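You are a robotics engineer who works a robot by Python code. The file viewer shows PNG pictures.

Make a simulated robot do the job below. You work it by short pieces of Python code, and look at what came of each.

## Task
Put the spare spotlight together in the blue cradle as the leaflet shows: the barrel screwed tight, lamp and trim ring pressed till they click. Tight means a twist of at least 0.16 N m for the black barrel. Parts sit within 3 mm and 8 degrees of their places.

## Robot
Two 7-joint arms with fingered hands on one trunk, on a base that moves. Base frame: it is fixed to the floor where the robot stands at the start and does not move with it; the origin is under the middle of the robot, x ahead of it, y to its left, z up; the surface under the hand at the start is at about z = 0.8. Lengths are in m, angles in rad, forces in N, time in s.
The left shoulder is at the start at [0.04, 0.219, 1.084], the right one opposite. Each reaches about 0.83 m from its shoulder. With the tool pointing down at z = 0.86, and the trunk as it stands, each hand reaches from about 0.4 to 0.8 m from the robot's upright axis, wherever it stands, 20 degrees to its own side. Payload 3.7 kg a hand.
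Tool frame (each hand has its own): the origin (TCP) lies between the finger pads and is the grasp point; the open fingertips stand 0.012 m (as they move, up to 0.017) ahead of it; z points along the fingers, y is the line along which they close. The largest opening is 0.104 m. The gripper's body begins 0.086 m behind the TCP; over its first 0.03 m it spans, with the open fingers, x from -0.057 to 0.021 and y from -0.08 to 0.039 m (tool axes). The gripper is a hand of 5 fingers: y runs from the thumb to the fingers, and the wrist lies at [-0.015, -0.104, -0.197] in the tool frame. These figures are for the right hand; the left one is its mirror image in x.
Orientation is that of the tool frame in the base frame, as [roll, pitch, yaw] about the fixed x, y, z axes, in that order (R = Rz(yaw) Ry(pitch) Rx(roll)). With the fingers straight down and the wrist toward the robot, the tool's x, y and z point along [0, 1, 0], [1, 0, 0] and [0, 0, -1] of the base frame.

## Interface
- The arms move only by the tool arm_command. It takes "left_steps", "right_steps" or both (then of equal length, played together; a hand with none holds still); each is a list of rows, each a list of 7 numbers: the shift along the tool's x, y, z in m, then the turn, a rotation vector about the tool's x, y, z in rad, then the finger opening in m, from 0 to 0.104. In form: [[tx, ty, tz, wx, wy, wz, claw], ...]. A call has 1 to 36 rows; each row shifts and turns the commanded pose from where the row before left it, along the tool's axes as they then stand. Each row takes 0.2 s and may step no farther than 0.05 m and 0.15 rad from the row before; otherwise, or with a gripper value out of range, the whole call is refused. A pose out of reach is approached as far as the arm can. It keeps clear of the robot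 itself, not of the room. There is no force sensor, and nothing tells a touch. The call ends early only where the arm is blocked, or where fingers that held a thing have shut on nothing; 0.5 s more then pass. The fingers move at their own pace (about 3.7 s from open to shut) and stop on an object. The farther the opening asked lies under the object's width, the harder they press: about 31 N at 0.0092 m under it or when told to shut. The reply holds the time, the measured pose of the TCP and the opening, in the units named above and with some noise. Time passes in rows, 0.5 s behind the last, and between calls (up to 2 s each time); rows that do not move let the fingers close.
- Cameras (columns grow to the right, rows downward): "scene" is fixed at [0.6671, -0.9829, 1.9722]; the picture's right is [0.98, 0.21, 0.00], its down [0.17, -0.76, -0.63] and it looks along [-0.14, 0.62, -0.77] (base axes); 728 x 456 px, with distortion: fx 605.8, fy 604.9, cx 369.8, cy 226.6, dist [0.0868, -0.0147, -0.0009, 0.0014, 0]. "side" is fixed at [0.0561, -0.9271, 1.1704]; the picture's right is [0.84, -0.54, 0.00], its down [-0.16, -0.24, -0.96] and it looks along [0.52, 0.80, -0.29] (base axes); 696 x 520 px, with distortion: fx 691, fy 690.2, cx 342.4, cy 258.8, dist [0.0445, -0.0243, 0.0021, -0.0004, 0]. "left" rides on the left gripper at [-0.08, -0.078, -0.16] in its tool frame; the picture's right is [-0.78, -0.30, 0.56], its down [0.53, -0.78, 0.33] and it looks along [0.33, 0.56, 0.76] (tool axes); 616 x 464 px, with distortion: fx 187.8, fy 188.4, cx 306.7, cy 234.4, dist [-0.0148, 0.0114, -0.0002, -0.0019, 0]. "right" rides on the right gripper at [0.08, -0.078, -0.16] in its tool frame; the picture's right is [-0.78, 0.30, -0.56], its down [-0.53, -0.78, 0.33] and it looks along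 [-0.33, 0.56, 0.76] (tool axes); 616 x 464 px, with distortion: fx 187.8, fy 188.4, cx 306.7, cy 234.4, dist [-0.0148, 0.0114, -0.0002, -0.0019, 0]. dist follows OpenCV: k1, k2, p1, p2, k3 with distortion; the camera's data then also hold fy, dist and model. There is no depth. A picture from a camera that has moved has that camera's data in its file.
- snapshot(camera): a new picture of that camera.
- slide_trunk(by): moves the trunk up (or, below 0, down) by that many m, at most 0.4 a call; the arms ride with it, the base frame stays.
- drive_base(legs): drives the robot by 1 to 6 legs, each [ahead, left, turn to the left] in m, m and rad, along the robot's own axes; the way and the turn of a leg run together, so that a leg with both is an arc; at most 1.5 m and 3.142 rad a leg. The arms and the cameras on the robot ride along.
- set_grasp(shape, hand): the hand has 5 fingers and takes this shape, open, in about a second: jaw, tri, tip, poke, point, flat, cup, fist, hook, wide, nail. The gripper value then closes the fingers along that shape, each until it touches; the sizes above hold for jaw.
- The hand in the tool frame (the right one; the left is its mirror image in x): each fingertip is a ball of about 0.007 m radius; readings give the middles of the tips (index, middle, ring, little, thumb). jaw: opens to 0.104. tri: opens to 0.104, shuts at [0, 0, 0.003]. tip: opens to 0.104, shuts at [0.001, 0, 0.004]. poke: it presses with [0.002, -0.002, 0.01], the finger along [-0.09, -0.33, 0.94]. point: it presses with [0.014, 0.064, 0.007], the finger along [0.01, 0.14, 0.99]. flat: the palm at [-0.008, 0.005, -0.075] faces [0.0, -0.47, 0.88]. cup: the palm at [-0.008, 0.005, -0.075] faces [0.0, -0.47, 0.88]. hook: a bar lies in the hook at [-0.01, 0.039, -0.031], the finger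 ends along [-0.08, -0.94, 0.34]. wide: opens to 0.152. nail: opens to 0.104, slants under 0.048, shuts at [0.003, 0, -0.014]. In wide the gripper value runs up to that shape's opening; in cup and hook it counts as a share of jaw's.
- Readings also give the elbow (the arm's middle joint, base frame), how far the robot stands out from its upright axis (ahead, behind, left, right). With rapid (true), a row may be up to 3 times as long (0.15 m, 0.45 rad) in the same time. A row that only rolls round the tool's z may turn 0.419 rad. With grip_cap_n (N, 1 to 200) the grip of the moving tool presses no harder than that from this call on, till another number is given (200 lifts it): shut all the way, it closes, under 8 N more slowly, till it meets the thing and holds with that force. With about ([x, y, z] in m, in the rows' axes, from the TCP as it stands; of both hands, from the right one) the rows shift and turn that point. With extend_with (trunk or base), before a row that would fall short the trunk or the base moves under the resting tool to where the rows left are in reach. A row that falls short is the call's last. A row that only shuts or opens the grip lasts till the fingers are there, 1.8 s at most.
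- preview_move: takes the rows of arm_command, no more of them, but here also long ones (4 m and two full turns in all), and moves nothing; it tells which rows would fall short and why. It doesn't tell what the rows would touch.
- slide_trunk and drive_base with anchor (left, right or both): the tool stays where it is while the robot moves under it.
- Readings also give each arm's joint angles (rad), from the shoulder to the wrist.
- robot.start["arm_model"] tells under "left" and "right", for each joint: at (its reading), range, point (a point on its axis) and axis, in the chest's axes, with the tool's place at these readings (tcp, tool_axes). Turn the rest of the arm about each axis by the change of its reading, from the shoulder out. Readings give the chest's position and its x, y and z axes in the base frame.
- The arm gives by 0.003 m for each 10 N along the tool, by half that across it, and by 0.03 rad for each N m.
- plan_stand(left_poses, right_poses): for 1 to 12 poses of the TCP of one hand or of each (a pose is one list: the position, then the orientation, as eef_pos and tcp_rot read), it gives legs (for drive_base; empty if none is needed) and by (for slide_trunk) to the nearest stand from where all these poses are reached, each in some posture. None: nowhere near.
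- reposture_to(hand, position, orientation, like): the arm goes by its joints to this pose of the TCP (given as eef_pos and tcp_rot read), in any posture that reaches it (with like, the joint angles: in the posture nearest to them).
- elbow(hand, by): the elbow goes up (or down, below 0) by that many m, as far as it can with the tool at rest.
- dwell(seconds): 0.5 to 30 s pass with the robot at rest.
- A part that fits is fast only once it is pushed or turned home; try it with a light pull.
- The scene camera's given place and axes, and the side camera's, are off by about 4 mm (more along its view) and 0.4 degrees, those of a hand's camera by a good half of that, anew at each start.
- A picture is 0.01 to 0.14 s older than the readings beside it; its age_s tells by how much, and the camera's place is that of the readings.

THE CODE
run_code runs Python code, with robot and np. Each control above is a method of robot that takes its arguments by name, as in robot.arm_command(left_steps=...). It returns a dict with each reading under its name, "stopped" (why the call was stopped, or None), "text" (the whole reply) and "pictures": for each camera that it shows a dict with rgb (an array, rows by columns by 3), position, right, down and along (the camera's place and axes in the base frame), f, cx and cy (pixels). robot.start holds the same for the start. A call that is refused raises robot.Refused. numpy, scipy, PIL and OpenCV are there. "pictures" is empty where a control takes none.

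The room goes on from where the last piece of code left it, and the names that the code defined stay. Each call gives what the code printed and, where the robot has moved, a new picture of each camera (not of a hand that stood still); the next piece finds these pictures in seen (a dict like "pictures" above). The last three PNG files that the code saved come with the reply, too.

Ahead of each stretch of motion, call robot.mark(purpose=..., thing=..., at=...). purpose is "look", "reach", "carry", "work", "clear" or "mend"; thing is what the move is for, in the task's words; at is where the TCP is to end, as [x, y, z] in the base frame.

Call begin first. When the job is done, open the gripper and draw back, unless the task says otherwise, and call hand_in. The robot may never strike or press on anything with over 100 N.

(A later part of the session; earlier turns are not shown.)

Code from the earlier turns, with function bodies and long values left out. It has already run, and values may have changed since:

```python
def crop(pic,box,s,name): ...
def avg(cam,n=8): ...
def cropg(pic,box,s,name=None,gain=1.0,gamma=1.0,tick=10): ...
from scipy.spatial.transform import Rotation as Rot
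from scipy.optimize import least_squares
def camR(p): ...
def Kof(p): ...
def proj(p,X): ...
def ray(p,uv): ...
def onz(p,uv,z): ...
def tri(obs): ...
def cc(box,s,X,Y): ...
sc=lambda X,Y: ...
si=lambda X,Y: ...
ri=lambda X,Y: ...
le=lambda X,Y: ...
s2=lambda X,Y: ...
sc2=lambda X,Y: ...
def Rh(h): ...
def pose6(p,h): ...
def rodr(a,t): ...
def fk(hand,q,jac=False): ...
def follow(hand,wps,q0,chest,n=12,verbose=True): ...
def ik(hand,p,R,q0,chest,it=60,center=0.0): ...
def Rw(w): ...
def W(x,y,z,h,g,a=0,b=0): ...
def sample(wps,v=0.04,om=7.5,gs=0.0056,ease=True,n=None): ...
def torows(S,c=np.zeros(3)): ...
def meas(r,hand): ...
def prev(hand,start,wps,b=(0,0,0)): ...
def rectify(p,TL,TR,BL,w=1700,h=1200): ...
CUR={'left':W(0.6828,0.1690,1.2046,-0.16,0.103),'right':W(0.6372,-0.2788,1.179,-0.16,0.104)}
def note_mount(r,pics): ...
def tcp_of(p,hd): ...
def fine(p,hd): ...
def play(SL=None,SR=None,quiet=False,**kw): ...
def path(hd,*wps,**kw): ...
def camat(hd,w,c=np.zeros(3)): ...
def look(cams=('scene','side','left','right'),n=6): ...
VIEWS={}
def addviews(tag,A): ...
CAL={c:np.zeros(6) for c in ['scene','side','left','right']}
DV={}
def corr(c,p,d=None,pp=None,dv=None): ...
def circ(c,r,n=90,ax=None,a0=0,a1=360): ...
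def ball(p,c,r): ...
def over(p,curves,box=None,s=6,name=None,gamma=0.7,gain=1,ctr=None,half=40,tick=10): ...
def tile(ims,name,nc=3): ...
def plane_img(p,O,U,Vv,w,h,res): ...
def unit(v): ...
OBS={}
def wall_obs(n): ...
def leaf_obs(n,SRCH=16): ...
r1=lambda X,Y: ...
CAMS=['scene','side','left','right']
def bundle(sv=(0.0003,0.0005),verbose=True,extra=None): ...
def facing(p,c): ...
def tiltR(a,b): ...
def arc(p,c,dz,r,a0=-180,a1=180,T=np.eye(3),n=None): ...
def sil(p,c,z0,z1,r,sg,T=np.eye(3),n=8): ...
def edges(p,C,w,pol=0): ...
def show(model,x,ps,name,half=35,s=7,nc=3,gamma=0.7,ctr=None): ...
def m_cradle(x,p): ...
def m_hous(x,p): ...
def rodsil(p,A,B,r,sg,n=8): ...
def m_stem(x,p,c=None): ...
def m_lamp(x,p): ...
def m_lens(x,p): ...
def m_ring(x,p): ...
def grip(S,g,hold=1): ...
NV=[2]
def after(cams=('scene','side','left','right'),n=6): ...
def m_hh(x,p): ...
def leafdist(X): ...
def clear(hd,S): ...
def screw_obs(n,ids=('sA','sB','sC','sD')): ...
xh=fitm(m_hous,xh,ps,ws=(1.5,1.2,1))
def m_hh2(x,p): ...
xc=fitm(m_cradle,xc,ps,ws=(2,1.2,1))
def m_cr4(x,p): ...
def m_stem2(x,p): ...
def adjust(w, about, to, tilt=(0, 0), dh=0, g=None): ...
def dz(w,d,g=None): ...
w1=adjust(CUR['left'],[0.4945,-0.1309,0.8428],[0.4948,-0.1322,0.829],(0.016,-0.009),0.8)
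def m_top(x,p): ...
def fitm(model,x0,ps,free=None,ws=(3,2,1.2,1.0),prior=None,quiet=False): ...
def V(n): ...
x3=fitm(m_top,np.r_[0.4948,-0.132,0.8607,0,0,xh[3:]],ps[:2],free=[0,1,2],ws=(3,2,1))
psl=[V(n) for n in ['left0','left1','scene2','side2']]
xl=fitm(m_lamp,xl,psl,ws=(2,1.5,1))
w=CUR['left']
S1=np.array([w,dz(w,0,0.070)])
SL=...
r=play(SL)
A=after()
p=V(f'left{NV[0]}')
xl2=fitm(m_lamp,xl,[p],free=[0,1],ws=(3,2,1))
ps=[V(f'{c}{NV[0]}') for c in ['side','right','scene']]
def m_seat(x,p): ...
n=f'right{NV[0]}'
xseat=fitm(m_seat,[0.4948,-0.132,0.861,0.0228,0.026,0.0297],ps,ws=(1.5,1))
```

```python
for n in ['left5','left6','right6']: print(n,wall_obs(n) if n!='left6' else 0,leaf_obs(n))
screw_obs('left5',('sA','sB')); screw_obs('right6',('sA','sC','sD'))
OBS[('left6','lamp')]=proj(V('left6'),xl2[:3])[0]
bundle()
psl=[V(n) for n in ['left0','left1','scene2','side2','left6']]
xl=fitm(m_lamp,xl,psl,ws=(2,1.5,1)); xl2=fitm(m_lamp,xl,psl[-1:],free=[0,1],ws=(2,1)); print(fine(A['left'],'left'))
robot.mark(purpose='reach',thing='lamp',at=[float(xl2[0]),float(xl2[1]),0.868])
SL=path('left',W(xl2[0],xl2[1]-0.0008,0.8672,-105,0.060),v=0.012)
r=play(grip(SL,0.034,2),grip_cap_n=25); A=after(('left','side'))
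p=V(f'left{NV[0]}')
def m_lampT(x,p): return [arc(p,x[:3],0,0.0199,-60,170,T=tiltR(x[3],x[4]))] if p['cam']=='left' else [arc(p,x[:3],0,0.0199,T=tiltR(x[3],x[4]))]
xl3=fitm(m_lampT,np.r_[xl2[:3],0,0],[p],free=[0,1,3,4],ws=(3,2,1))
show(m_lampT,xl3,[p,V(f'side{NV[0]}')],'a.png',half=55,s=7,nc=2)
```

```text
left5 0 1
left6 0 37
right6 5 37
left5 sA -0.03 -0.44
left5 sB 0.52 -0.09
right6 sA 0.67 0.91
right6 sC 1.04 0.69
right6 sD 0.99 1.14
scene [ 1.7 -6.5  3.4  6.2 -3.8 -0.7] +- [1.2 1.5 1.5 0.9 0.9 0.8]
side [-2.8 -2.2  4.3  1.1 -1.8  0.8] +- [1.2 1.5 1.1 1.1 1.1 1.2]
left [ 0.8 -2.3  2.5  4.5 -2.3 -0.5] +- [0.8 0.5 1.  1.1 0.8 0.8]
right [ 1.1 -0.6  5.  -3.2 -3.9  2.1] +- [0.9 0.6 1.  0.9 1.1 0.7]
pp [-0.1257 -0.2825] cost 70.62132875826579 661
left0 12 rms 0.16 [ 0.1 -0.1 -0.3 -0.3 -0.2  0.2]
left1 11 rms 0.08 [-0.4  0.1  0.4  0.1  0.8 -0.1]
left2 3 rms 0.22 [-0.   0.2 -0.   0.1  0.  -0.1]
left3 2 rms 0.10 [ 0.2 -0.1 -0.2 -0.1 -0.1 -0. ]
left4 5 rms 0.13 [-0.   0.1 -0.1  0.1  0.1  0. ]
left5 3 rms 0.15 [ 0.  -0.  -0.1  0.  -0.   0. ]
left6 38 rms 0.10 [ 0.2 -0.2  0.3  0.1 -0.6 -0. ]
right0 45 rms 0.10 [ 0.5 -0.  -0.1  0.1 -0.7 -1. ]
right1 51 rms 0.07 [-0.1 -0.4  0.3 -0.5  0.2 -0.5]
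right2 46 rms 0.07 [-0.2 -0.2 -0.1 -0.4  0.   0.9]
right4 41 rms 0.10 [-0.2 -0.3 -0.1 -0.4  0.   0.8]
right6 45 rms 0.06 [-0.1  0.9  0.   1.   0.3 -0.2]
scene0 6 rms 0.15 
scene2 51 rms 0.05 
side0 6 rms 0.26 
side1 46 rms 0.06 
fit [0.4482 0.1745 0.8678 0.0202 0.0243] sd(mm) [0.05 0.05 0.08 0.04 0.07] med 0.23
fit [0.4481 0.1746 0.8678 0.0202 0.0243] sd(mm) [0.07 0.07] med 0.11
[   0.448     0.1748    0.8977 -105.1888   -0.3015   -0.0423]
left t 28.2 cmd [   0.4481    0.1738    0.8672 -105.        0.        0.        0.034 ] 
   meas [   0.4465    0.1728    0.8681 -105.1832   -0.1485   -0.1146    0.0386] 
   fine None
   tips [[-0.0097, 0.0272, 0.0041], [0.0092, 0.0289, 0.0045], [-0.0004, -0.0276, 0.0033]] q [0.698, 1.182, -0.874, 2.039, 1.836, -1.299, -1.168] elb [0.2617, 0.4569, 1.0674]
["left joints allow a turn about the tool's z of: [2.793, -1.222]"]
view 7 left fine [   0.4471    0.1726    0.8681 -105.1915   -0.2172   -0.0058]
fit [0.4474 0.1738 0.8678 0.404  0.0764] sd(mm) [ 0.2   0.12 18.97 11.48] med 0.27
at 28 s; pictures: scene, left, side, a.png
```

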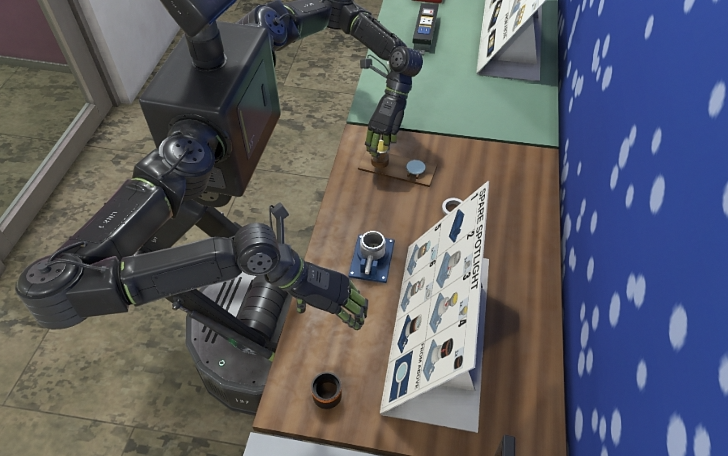

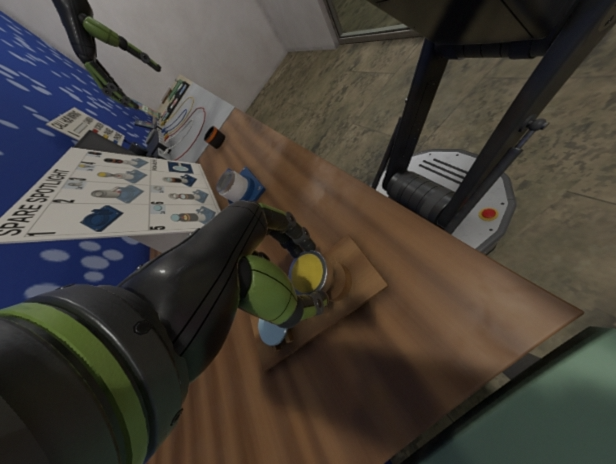

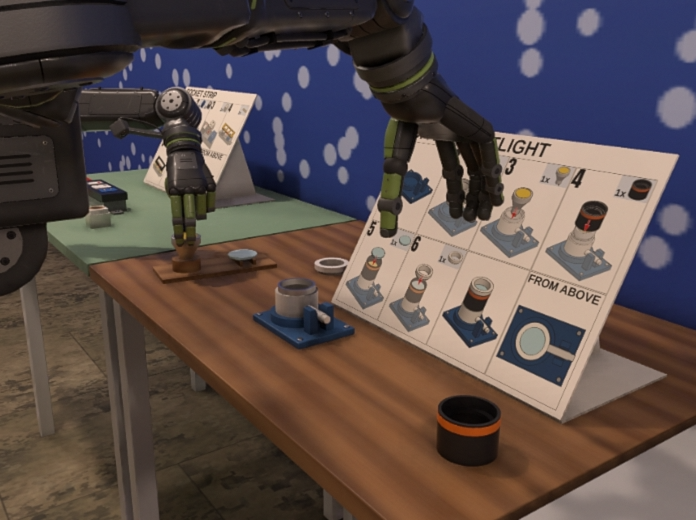

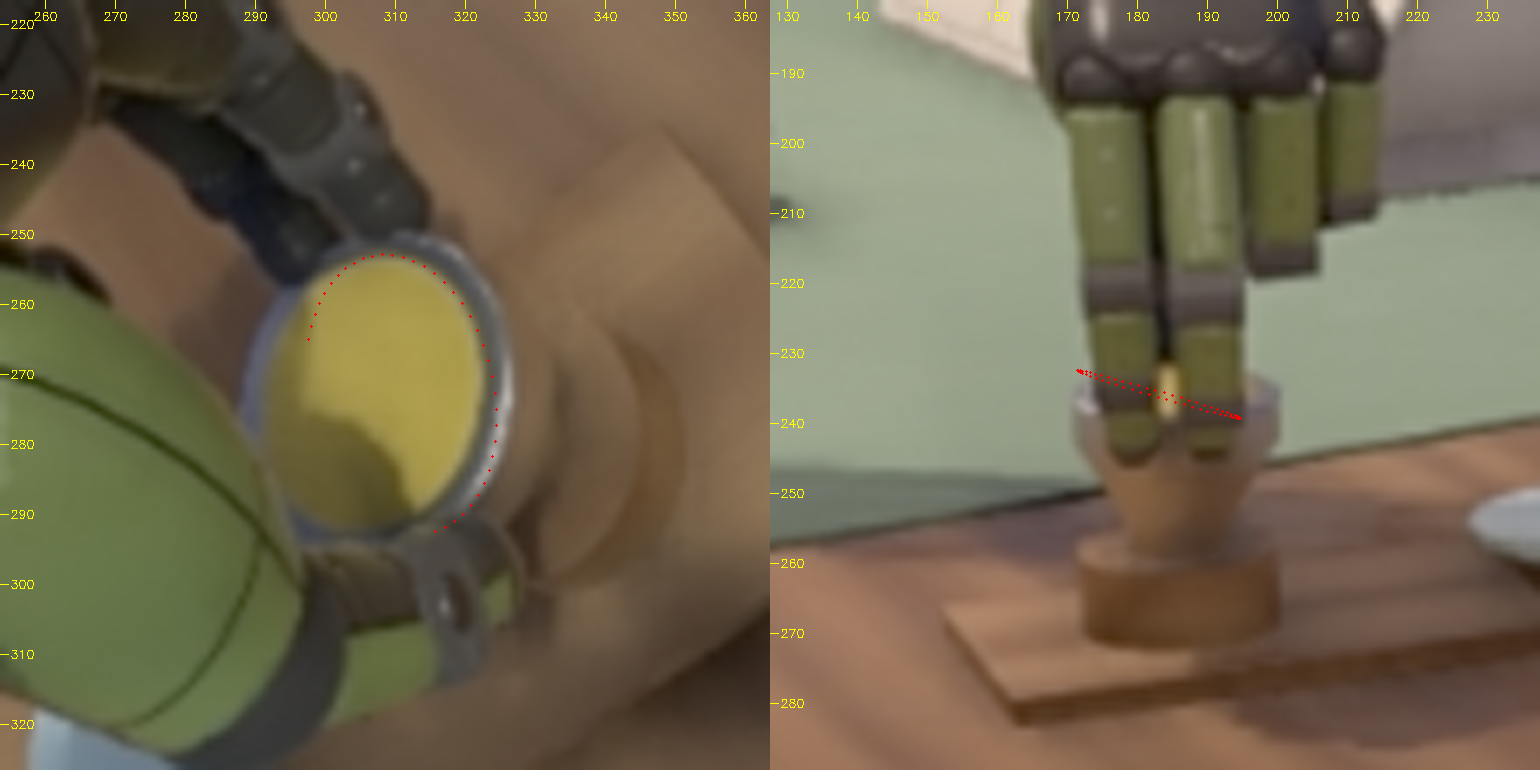

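```python
def chroma(p,fn):
    q={k:v for k,v in p.items() if k!='_sp'}; g=fn(p['rgb'].astype(float)); q['rgb']=np.repeat(np.clip(g,0,255)[...,None],3,2); return q
yel=lambda a:400*((a[...,0]+a[...,1])/2-a[...,2])/(a.sum(2)+20)+40
xl3=fitm(m_lampT,np.r_[xl2[:3]+[0.003,0,0],0,0],[chroma(p,yel)],free=[0,1,3,4],ws=(3,2,1))
xl3b=fitm(m_lampT,np.r_[xl2[:3],0,0],[chroma(V('left6'),yel)],free=[0,1,3,4],ws=(3,2,1))
tile([over(p,m_lampT(xl3,p),ctr=xl3[:3],half=35,s=8),cropg(V('side6'),(160,220,210,275),10,gamma=0.8),cropg(V('side7'),(160,220,210,275),10,gamma=0.8)],'a.png')
```

```text
fit [0.4493 0.1704 0.8678 0.1082 0.0463] sd(mm) [ 0.13  0.11 18.28  9.51] med 0.11
fit [ 0.4472  0.1748  0.8678 -0.0168  0.13  ] sd(mm) [ 0.13  0.11 32.04 14.91] med 0.17
at 28 s; pictures: a.png
```

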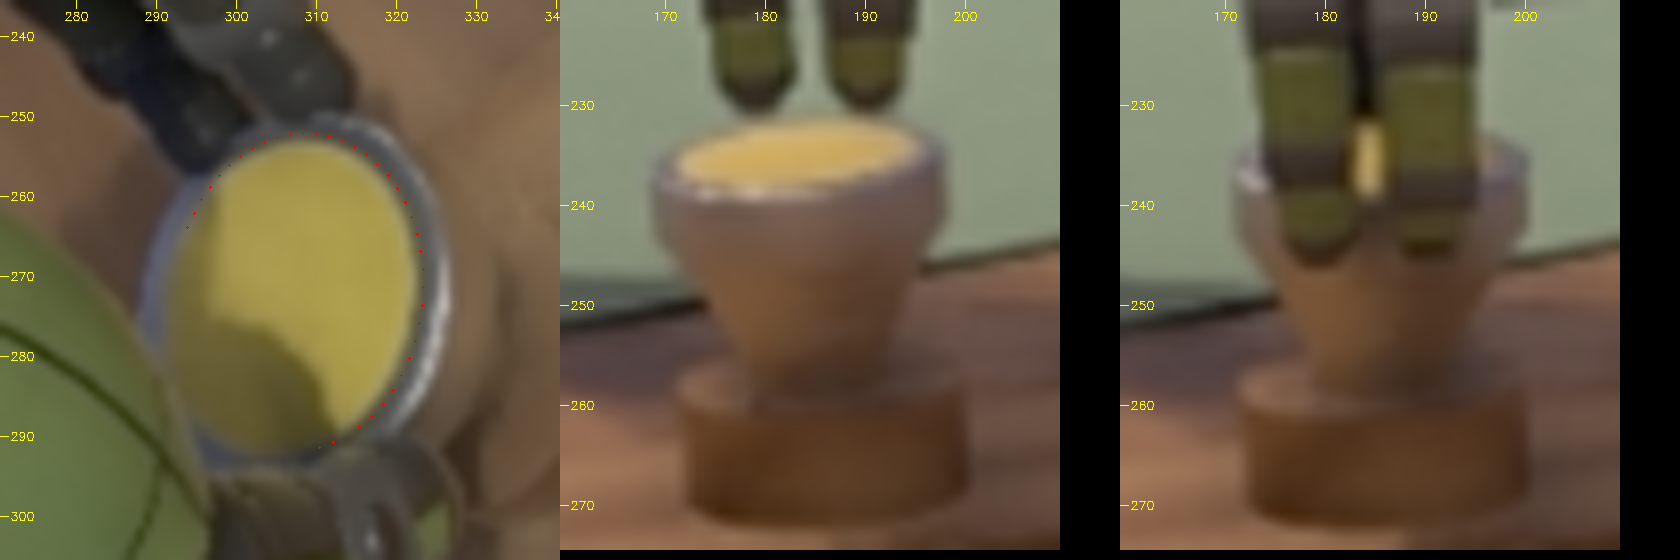

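```python
robot.mark(purpose='carry',thing='lamp',at=[0.495,-0.131,0.885])
w=CUR['left']
SL=path('left',dz(w,0.03),W(0.452,0.150,0.935,-105,0.034),v=[0.01,0.02])
r=play(SL); A=after(n=16)
k=NV[0]
tile([over(V(f'side{k}'),[],ctr=[0.452,0.15,0.9],half=30,s=13,gamma=0.9),over(V(f'left{k}'),[],ctr=[0.452,0.15,0.88],half=55,s=7),over(V(f'scene{k}'),[],ctr=[0.452,0.15,0.88],half=30,s=13)],'a.png',2)
```

```text
left t 30.0 cmd [   0.452    0.15     0.935 -105.       0.       0.       0.034] 
   meas [   0.4508    0.1496    0.9349 -105.1832   -0.1485   -0.1146    0.039 ] 
   fine None
   tips [[-0.0077, 0.0271, 0.0036], [0.0092, 0.0289, 0.0045], [-0.0004, -0.0276, 0.0033]] q [0.85, 1.122, -0.815, 2.096, 1.897, -1.421, -0.977] elb [0.2897, 0.4477, 1.0741]
["left joints allow a turn about the tool's z of: [2.793, -1.047]"]
view 8 left fine [   0.4511    0.1493    0.9343 -105.2334   -0.1398   -0.0687]
view 8 right fine [ 0.4763 -0.4243  1.0164  9.8166  0.1487  0.0217]
at 30 s; pictures: scene, left, side, a.png
```

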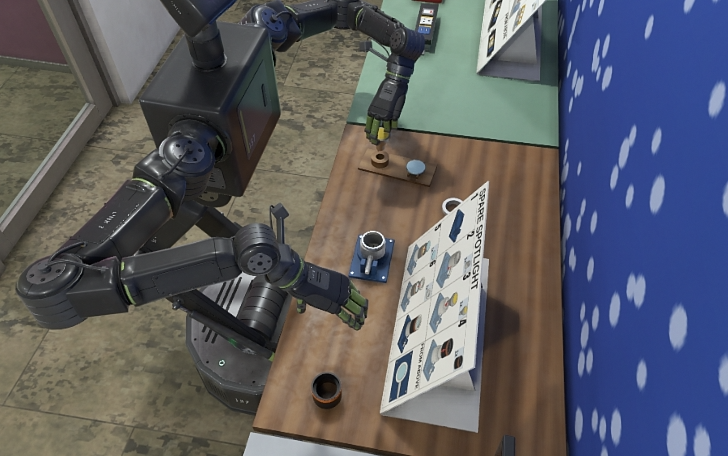

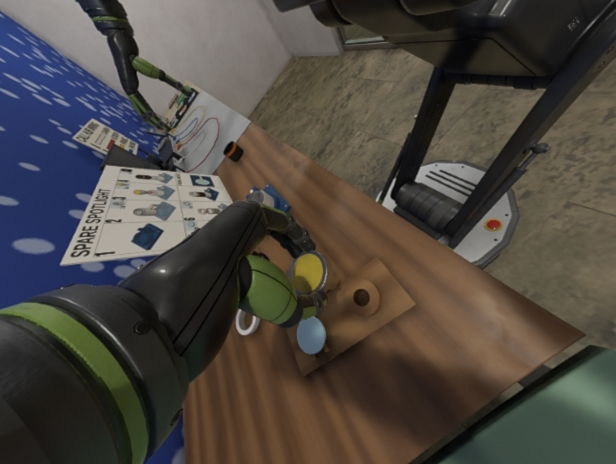

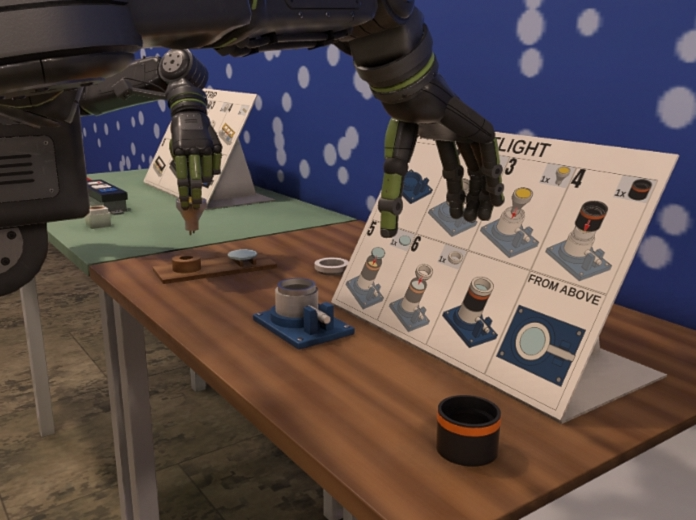

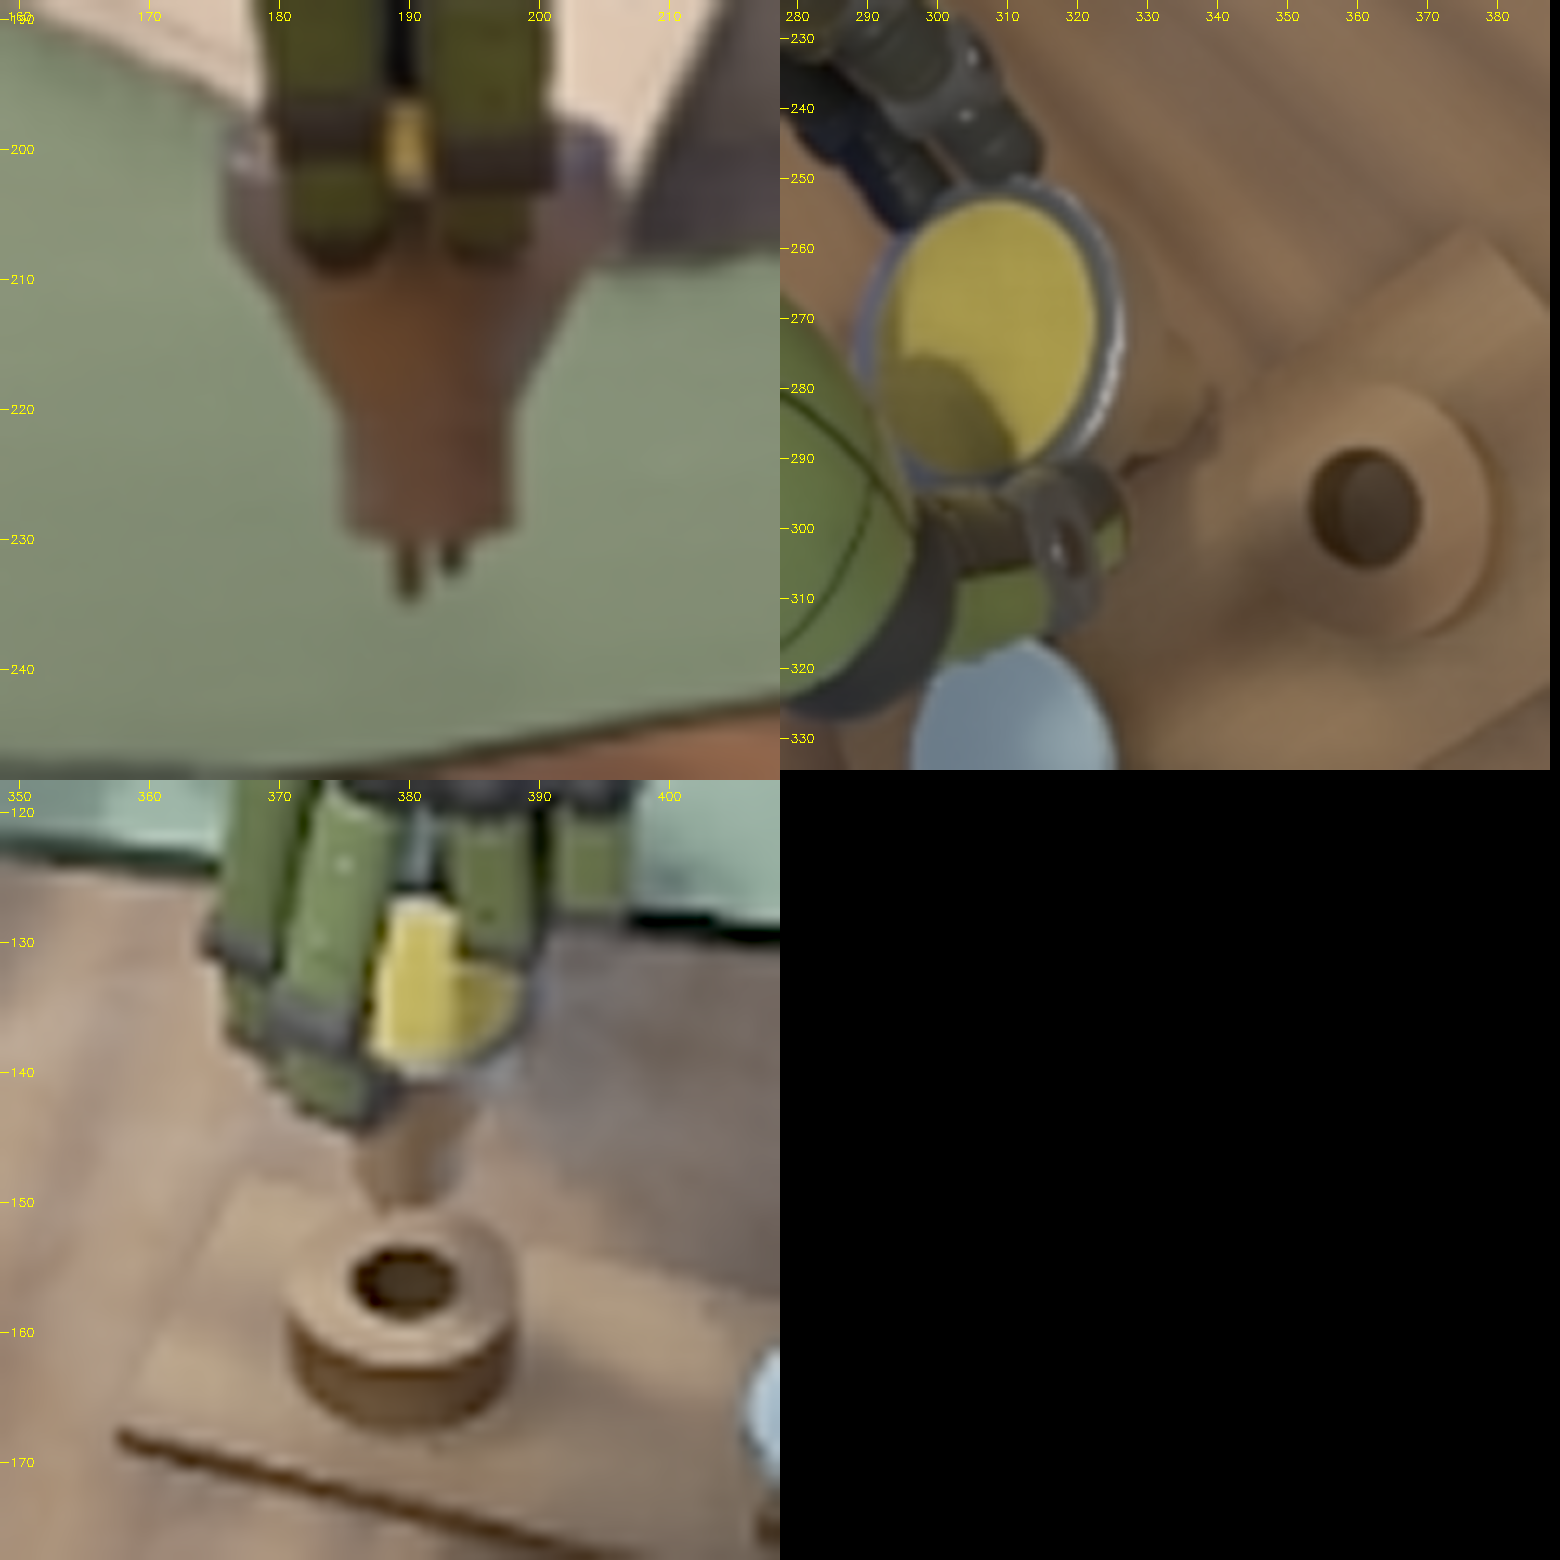

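```python
print(leaf_obs('left7'),leaf_obs('left8')); bundle(verbose=False); print({c:(CAL[c]*1000).round(1) for c in CAMS})
ps=V('side8')
def profile(p,y,x0,x1,bg=None):
    g=p['rgb'][y,x0:x1].mean(-1)
    if bg is not None: g=g-bg['rgb'][y,x0:x1].mean(-1)
    return g
for y in range(228,238): print(y,profile(ps,y,185,199).round(0))
def twopins(p,y,x0,x1,a,b):
    g=profile(p,y,x0,x1); xx=np.arange(x0,x1)
    ker=lambda d,s,k:np.exp(-d*d/2/s/s)-k*np.exp(-d*d/2/(2*s)**2)
    s=least_squares(lambda z:z[0]-z[1]*ker(xx-z[2],z[5],z[6])-z[3]*ker(xx-z[4],z[5],z[6])-g,[g.max(),50,a,50,b,0.8,0.1]); return s.x
for y in (231,232,233): print(y,twopins(ps,y,184,200,190,193.3))
def m_lampB(x,p):
    T=tiltR(x[3],x[4]); c=x[:3]
    if p['cam']=='left': return [arc(p,c,0,x[5],-60,200,T=T)]
    if p['cam']=='side': return [sil(p,c,-0.046,-0.035,x[6],s,T) for s in (1,-1)]+[sil(p,c,-0.009,-0.003,x[7],-1,T,4)]+[arc(p,c,-x[8],x[6],-75,-35,T,n=4)]+[np.array([sil(p,c,z,z,x[9]+(z+0.022)*x[10],s,T,1)[0] for z in np.linspace(-0.028,-0.016,8)]) for s in (1,-1)]
yb=lambda a:(a[...,1]-a[...,2])*2+40
pl=chroma(V('left8'),yb)
xb=fitm(m_lampB,[0.4535,0.147,0.934,0,0,0.0199,0.011,0.0245,0.049,0.017,0.6],[pl,ps],ws=(2,1.5,1))
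show(m_lampB,xb,[V('left8'),ps],'a.png',half=35,s=10,ctr=xb[:3]-[0,0,0.025])
```

```text
38 35
{'scene': array([ 1.8, -6.4,  3.5,  6.1, -3.7, -0.3]), 'side': array([-2.5, -2.1,  4.5,  0.9, -1.4,  1.2]), 'left': array([ 0.7, -2.2,  2.3,  4.4, -1.9,  0.1]), 'right': array([ 1.1, -0.6,  5.1, -3.6, -3.8,  2.2])}
228 [94. 78. 72. 68. 66. 66. 66. 65. 63. 60. 57. 56. 59. 86.]
229 [99. 80. 73. 68. 66. 66. 67. 67. 63. 60. 59. 64. 70. 93.]
230 [114. 101.  94.  85.  69.  60.  71.  75.  56.  60.  81. 102. 111. 120.]
231 [118. 117. 118. 112.  76.  49.  77.  88.  43.  62. 111. 123. 122. 122.]
232 [117. 118. 119. 114.  75.  44.  77.  93.  49.  71. 114. 121. 121. 121.]
233 [117. 117. 118. 115.  79.  43.  76. 112.  92. 102. 119. 119. 119. 120.]
234 [117. 117. 117. 115.  85.  55.  84. 116. 115. 116. 118. 117. 118. 119.]
235 [116. 116. 116. 116. 105.  91. 105. 115. 115. 115. 115. 116. 117. 118.]
236 [116. 114. 114. 115. 114. 113. 114. 114. 114. 114. 115. 115. 117. 118.]
237 [115. 114. 114. 114. 114. 114. 114. 113. 114. 114. 114. 115. 116. 117.]
231 [119.2148  80.8708 189.9515  87.7396 193.2601   0.9463   0.0889]
232 [118.6723  87.6184 189.9671  81.1326 193.2308   0.9168   0.105 ]
233 [118.4808  84.5355 190.007   28.9357 193.251    0.8815   0.0803]
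fit [ 0.4549  0.147   0.9345  0.0335 -0.01    0.0197  0.0107  0.0244  0.0495  0.0177  0.5206] sd(mm) [ 0.14  0.22  0.38  7.66 15.2   0.14  0.13  0.29  0.54  0.29 36.06] med 0.07
at 30 s; pictures: a.png
```

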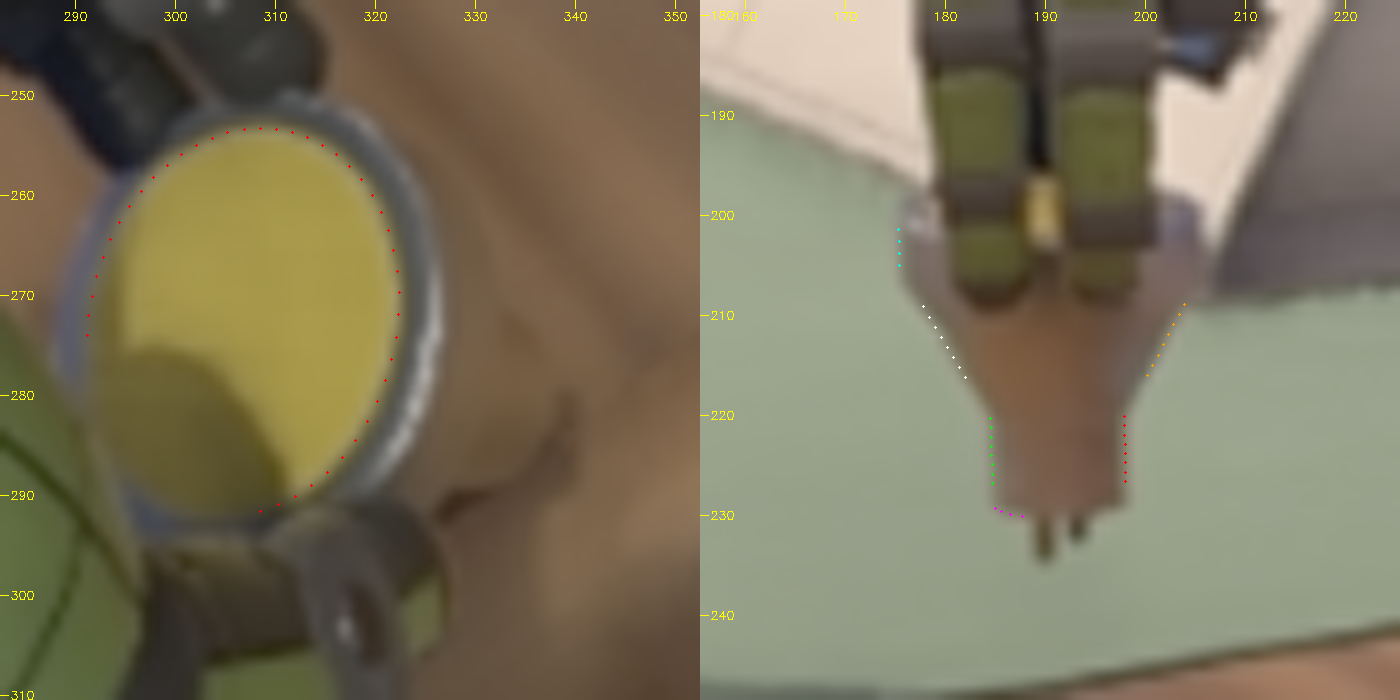

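```python
def pins(x,ang,z=-0.054,sp=0.012):
    T=tiltR(x[3],x[4]); d=np.array([np.cos(np.radians(ang)),np.sin(np.radians(ang)),0])*sp/2
    return x[:3]+np.array([d+[0,0,z],-d+[0,0,z]])@T.T
for ang in (40,42,44,46): u=proj(ps,pins(xb,ang)); print(ang,u[0]-u[1],u.mean(0))
print(proj(ps,pins(xb,43,-0.057)))
psS=[V(n) for n in ['side6','right6','scene6']]
xseat=fitm(m_seat,xseat,psS,ws=(2,1.5,1))
x3=fitm(m_top,np.r_[xseat[:3],0,0,xh[3:]],[V('left5')],free=[0,1],ws=(3,2,1))
xc=fitm(m_cradle,xc,[V(n) for n in ['right0','right1','right2','scene2','side1']],ws=(2,1.2,1))
w1=adjust(CUR['left'],xb[:3],[xseat[0],xseat[1],0.936],(0.033,-0.008),49)
print(w1)
SL=path('left',w1,v=0.03); print(len(SL),robot.preview_move(left_steps=torows(SL))['text'].split('\n')[0]); clear('left',SL)
robot.mark(purpose='carry',thing='lamp',at=[float(w1[0]),float(w1[1]),0.88])
r=play(SL); A=after(n=16); k=NV[0]
c0=[xseat[0],xseat[1],0.89]
tile([over(V(f'side{k}'),[],ctr=c0,half=40,s=9,gamma=0.8),over(V(f'left{k}'),[],ctr=c0,half=50,s=7),over(V(f'scene{k}'),[],ctr=c0,half=30,s=12),over(V(f'right{k}'),[],ctr=c0,half=60,s=6)],'a.png',2)
```

```text
40 [ 3.5784 -1.6074] [191.5646 231.4049]
42 [ 3.349  -1.6325] [191.5651 231.405 ]
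44 [ 3.1154 -1.6556] [191.5656 231.4051]
46 [ 2.878  -1.6767] [191.5661 231.4052]
[[193.2272 232.3255]
 [189.9972 233.9858]]
fit [ 0.4952 -0.1297  0.8616  0.0211  0.0244  0.0298] sd(mm) [0.08 0.12 0.12 0.12 0.06 0.07] med 0.23
fit [ 0.4942 -0.1319  0.8616  0.      0.      0.0228  0.0259  0.0297  0.0482] sd(mm) [0.06 0.07] med 0.19
fit [ 0.4948 -0.1324  0.824   0.0299  0.0379  0.0118] sd(mm) [0.04 0.06 0.08 0.04 0.07 0.15] med 0.1
[  0.491   -0.1299   0.9364 -56.       0.0466   1.945    0.034 ]
12 every row is in reach
leaflet clearance [0.0948 0.1182 0.1049 0.2863 0.2206 0.17  ]
left t 33.4 cmd [  0.491   -0.1299   0.9364 -56.       0.0466   1.945    0.034 ] 
   meas [  0.4899  -0.1304   0.9369 -56.1376   0.0339   2.1199   0.0392] 
   fine None
   tips [[-0.0074, 0.0262, 0.0036], [0.0092, 0.0289, 0.0045], [-0.0004, -0.0276, 0.0033]] q [1.056, 0.258, -1.173, 2.082, 0.817, -1.497, 0.578] elb [0.4383, 0.232, 1.0158]
["left joints allow a turn about the tool's z of: [3.491, -2.269]"]
view 9 left fine [  0.489   -0.1298   0.9369 -56.0865   0.08     2.0698]
view 9 right fine [ 0.4759 -0.4244  1.0159  9.8127  0.1879  0.0325]
at 33 s; pictures: scene, left, side, a.png
```

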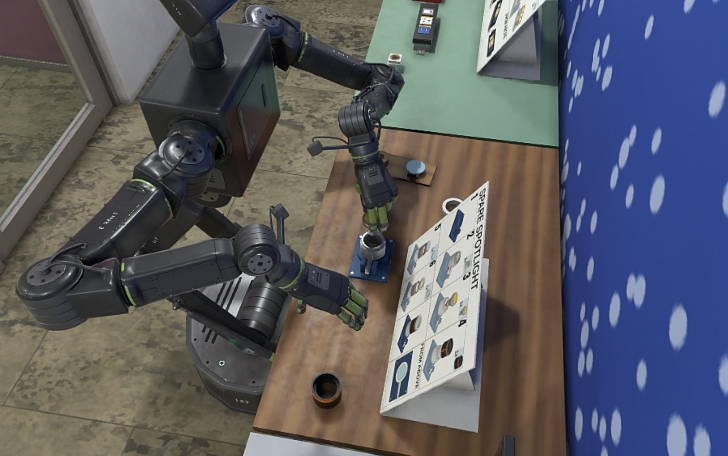

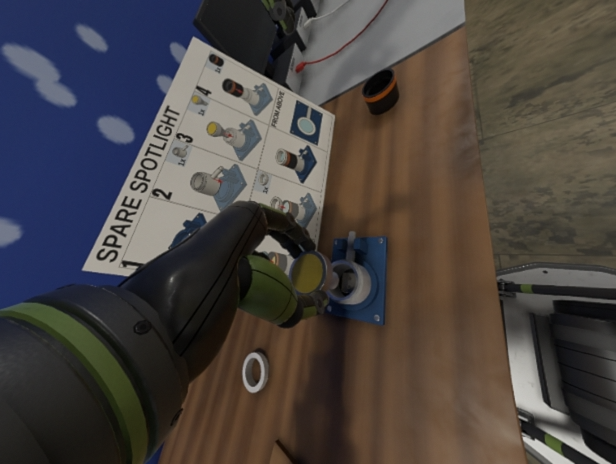

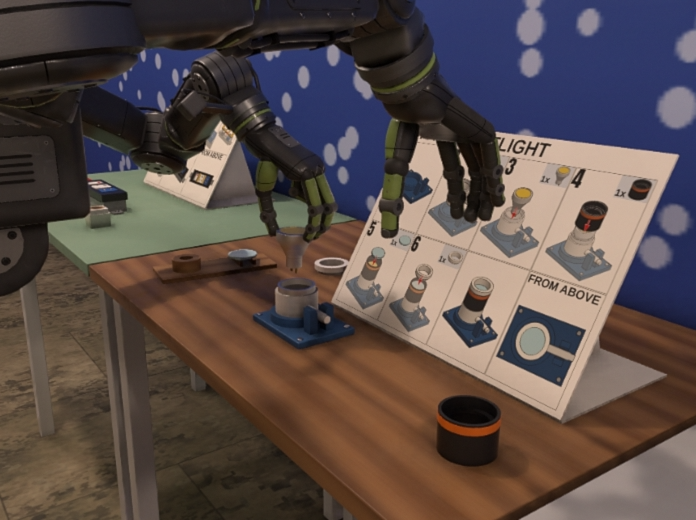

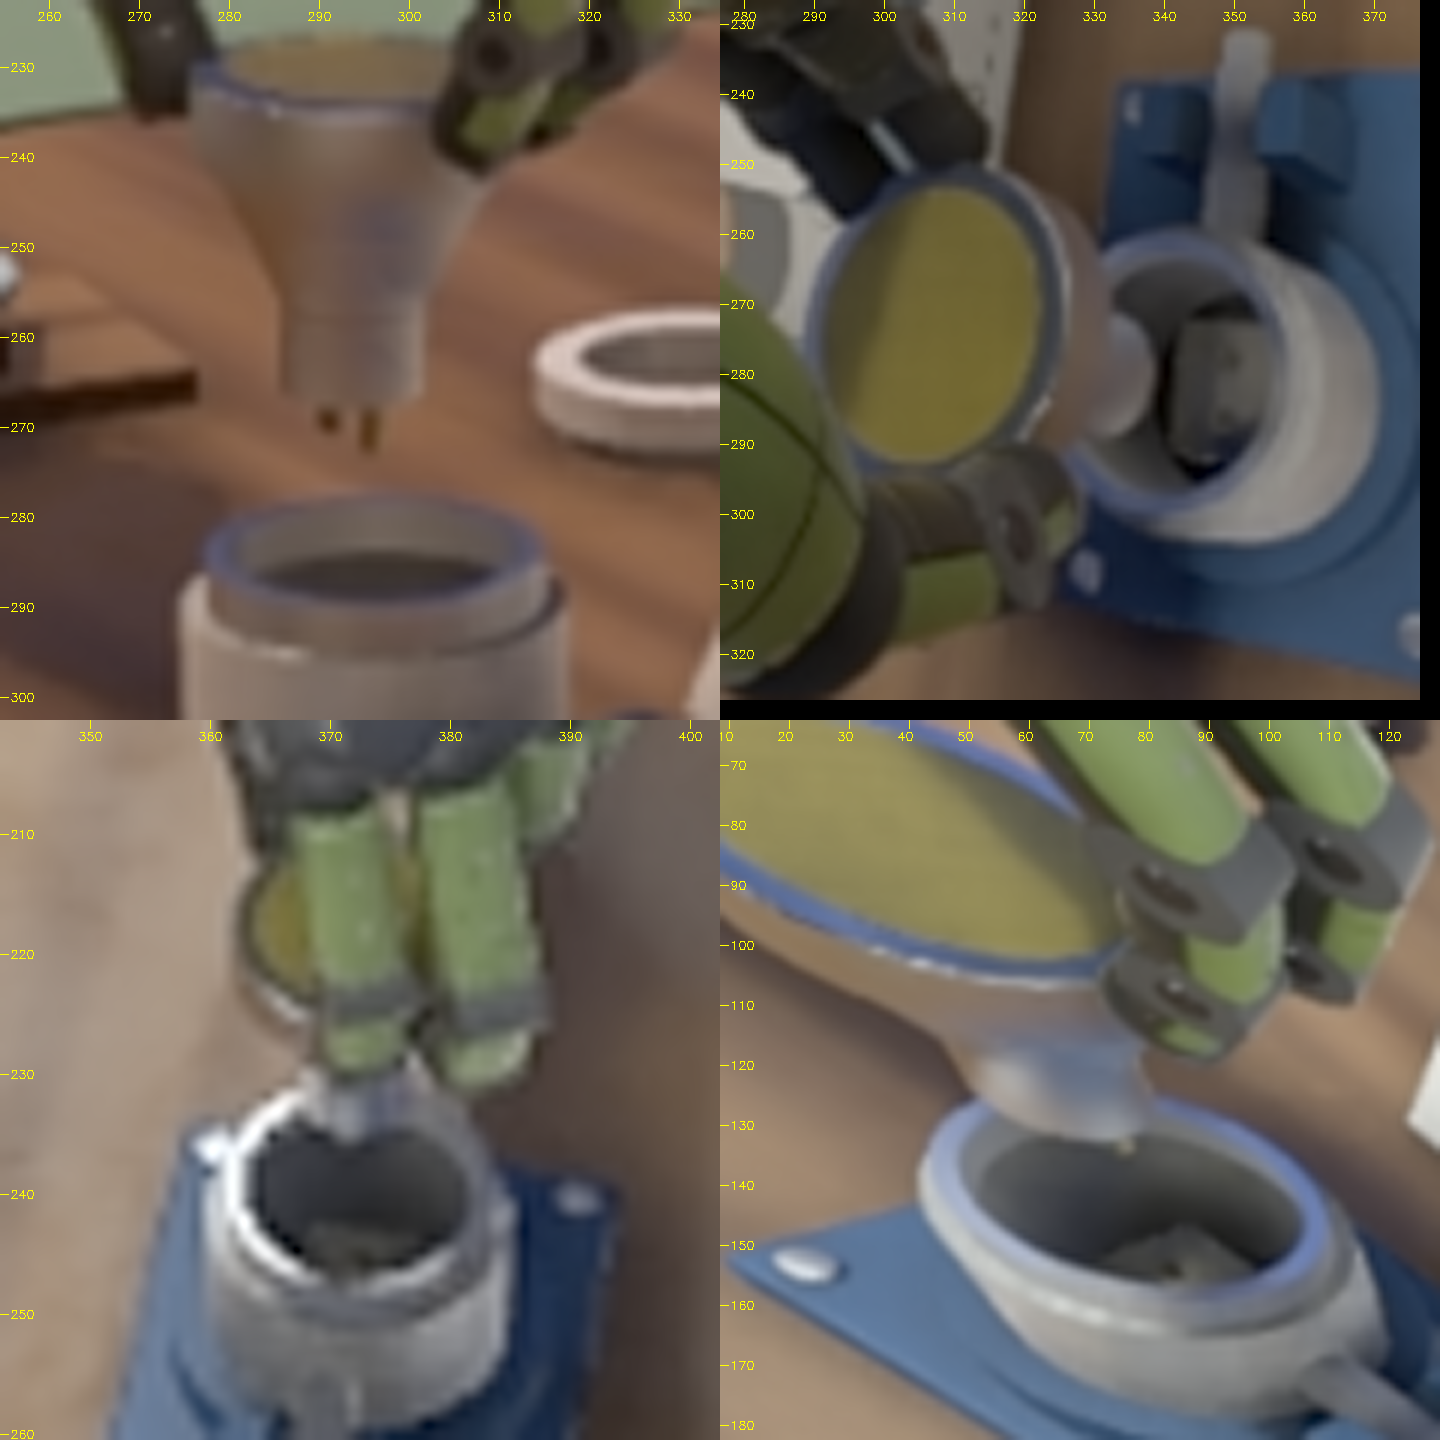

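```python
for n in ['left9','right9']: print(n,wall_obs(n),leaf_obs(n)); screw_obs(n,('sA','sD'))
bundle()
P={c:V(f'{c}9') for c in CAMS}
def m_seat2(x,p):
    c=x[:3]
    if p['cam']=='left': return [arc(p,c,0,x[4],-110,100),arc(p,c,-0.0376,x[5],-80,60)]
    if p['cam']=='scene': return [sil(p,c,-0.033,-0.012,x[5],1),sil(p,c,-0.033,-0.012,x[5],-1)]
    return [arc(p,c,0,x[3],90,160),arc(p,c,0,x[3],-130,-80),arc(p,c,0,x[4],-130,160),sil(p,c,-0.033,-0.012,x[5],1),sil(p,c,-0.033,-0.012,x[5],-1)]
xs2=fitm(m_seat2,[0.4948,-0.132,0.8616,0.0228,0.026,0.0297],list(P.values()),ws=(1.5,1,1))
for c in ['left','right','side']: fitm(m_seat2,xs2,[P[c]],free=[0,1],ws=(1.5,1,1))
def m_lampC(x,p):
    T=tiltR(x[3],x[4]); c=x[:3]
    cone=lambda s,z0,z1:np.array([sil(p,c,z,z,x[9]+(z+0.022)*x[10],s,T,1)[0] for z in np.linspace(z0,z1,8)])
    if p['cam']=='left': return [arc(p,c,0,x[5],-60,200,T=T),arc(p,c,-x[8],x[6],-70,70,T,n=16)]
    if p['cam']=='right': return [arc(p,c,0,x[5],-150,20,T=T),arc(p,c,0,x[5],110,200,T=T),arc(p,c,-x[8],x[6],-70,70,T,n=16)]
    if p['cam']=='side': return [sil(p,c,-0.046,-0.035,x[6],s,T) for s in (1,-1)]+[arc(p,c,0,x[5],-200,20,T=T),arc(p,c,-x[8],x[6],-75,-35,T,n=4),cone(1,-0.028,-0.02),cone(-1,-0.028,-0.016)]
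pp=[P[c] for c in ['left','right','side']]
xb2=fitm(m_lampC,np.r_[0.493,-0.129,0.936,0,0,xb[5:]],pp,ws=(3,2,1.5,1))
tile([over(p,m_lampC(xb2,p)+m_seat2(xs2,p)+[pins(xb2,92,-0.058),pins(np.r_[xs2[:3],0,0],92,-0.033)],ctr=c0,half=hf,s=s) for p,hf,s in zip(pp,(50,70,44),(7,5,8))],'a.png',2)
for y in (268,269,270,271): print(y,twopins(P['side'],y,286,301,291,295.5))
for ang in (88,92,96): u=proj(P['side'],pins(xb2,ang)); print(ang,u[0]-u[1],u.mean(0))
print('pin tips centre',pins(xb2,92,-0.058).mean(0))
x2=np.r_[xs2[:3],0,0]; xs=fitm(m_stem2,[np.radians(-88),0.027,0.006],list(P.values()),ws=(2,1.5,1)); print(np.degrees(xs[0]))
```

```text
left9 2 36
left9 sA -0.87 0.63
left9 sD -1.18 -0.26
right9 5 36
right9 sA -0.2 0.92
right9 sD 0.47 1.13
scene [ 1.2 -6.3  4.2  5.8 -4.  -1. ] +- [1.1 1.3 1.4 0.8 0.8 0.7]
side [-3.4 -2.6  4.8  1.3 -1.9  0.6] +- [1.  1.5 1.  1.  1.  1.1]
left [ 0.9 -2.1  2.5  3.7 -1.7 -0.3] +- [0.8 0.5 1.  0.9 0.6 0.6]
right [ 1.1 -0.7  5.  -2.9 -3.   1.8] +- [0.8 0.6 1.  0.8 0.8 0.6]
pp [-0.2193 -0.3385] cost 97.1081417201143 973
left0 12 rms 0.16 [ 0.1 -0.1 -0.3 -0.2 -0.3  0.1]
left1 11 rms 0.08 [-0.3  0.2  0.4  0.2  0.7 -0.3]
left2 3 rms 0.25 [ 0.   0.2 -0.   0.1  0.  -0.1]
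left3 2 rms 0.12 [ 0.2 -0.1 -0.3 -0.1 -0.1 -0. ]
left4 5 rms 0.16 [-0.  -0.  -0.1  0.   0.1  0. ]
left5 3 rms 0.23 [ 0.1 -0.1 -0.1 -0.1 -0.   0. ]
left6 38 rms 0.10 [ 0.2 -0.2  0.3  0.1 -0.8 -0.2]
left7 38 rms 0.09 [ 0.1  0.2  0.   0.3 -0.4  0.1]
left8 35 rms 0.07 [-0.2  0.1 -0.3  0.1  0.5  0.2]
left9 40 rms 0.09 [-0.1 -0.2  0.3 -0.4  0.4  0.1]
right0 45 rms 0.10 [ 0.5 -0.1 -0.1 -0.  -0.8 -1. ]
right1 51 rms 0.07 [-0.1 -0.4  0.3 -0.5  0.2 -0.5]
right2 46 rms 0.08 [-0.3 -0.3 -0.2 -0.6  0.   1. ]
right4 41 rms 0.10 [-0.3 -0.4 -0.2 -0.6  0.   1. ]
right6 45 rms 0.06 [-0.2  0.7 -0.1  0.8  0.3 -0. ]
right9 43 rms 0.06 [ 0.5  0.5  0.3  0.8  0.1 -0.5]
scene0 6 rms 0.15 
scene2 51 rms 0.05 
side0 6 rms 0.27 
side1 46 rms 0.06 
fit [ 0.4938 -0.1314  0.8622  0.0223  0.0262  0.03  ] sd(mm) [0.06 0.08 0.11 0.09 0.05 0.06] med 0.17
fit [ 0.4936 -0.1312  0.8622  0.0223  0.0262  0.03  ] sd(mm) [0.08 0.1 ] med 0.11
fit [ 0.4939 -0.1316  0.8622  0.0223  0.0262  0.03  ] sd(mm) [0.08 0.1 ] med 0.14
fit [ 0.4944 -0.1303  0.8622  0.0223  0.0262  0.03  ] sd(mm) [0.17 0.26] med 0.19
fit [ 0.4922 -0.1308  0.9374 -0.0031 -0.0591  0.021   0.011   0.0244  0.0502  0.0182  0.5715] sd(mm) [ 0.14  0.09  0.12  4.21  3.26  0.09  0.1  94.87  0.29  0.21 48.99] med 0.19
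268 [ 81.2475  34.5464 291.055   29.0477 295.4016   1.1574   0.1495]
269 [ 79.3452  60.0876 291.0341  44.2876 295.5435   1.0177   0.1686]
270 [ 78.3742  52.8714 291.1414  47.4612 295.5142   0.9848   0.1854]
271 [ 75.187   27.5313 291.669   66.5377 295.3954   1.1403   0.4343]
88 [-4.01   -2.7701] [293.4836 268.1597]
92 [-4.5452 -2.6676] [293.4844 268.1591]
96 [-5.0582 -2.552 ] [293.485  268.1585]
pin tips centre [ 0.4924 -0.1274  0.8795]
fit [-1.5374  0.027   0.0053] sd(mm) [2.54 0.26 0.11] med 0.36
-88.0884158648642
at 33 s; pictures: a.png
```

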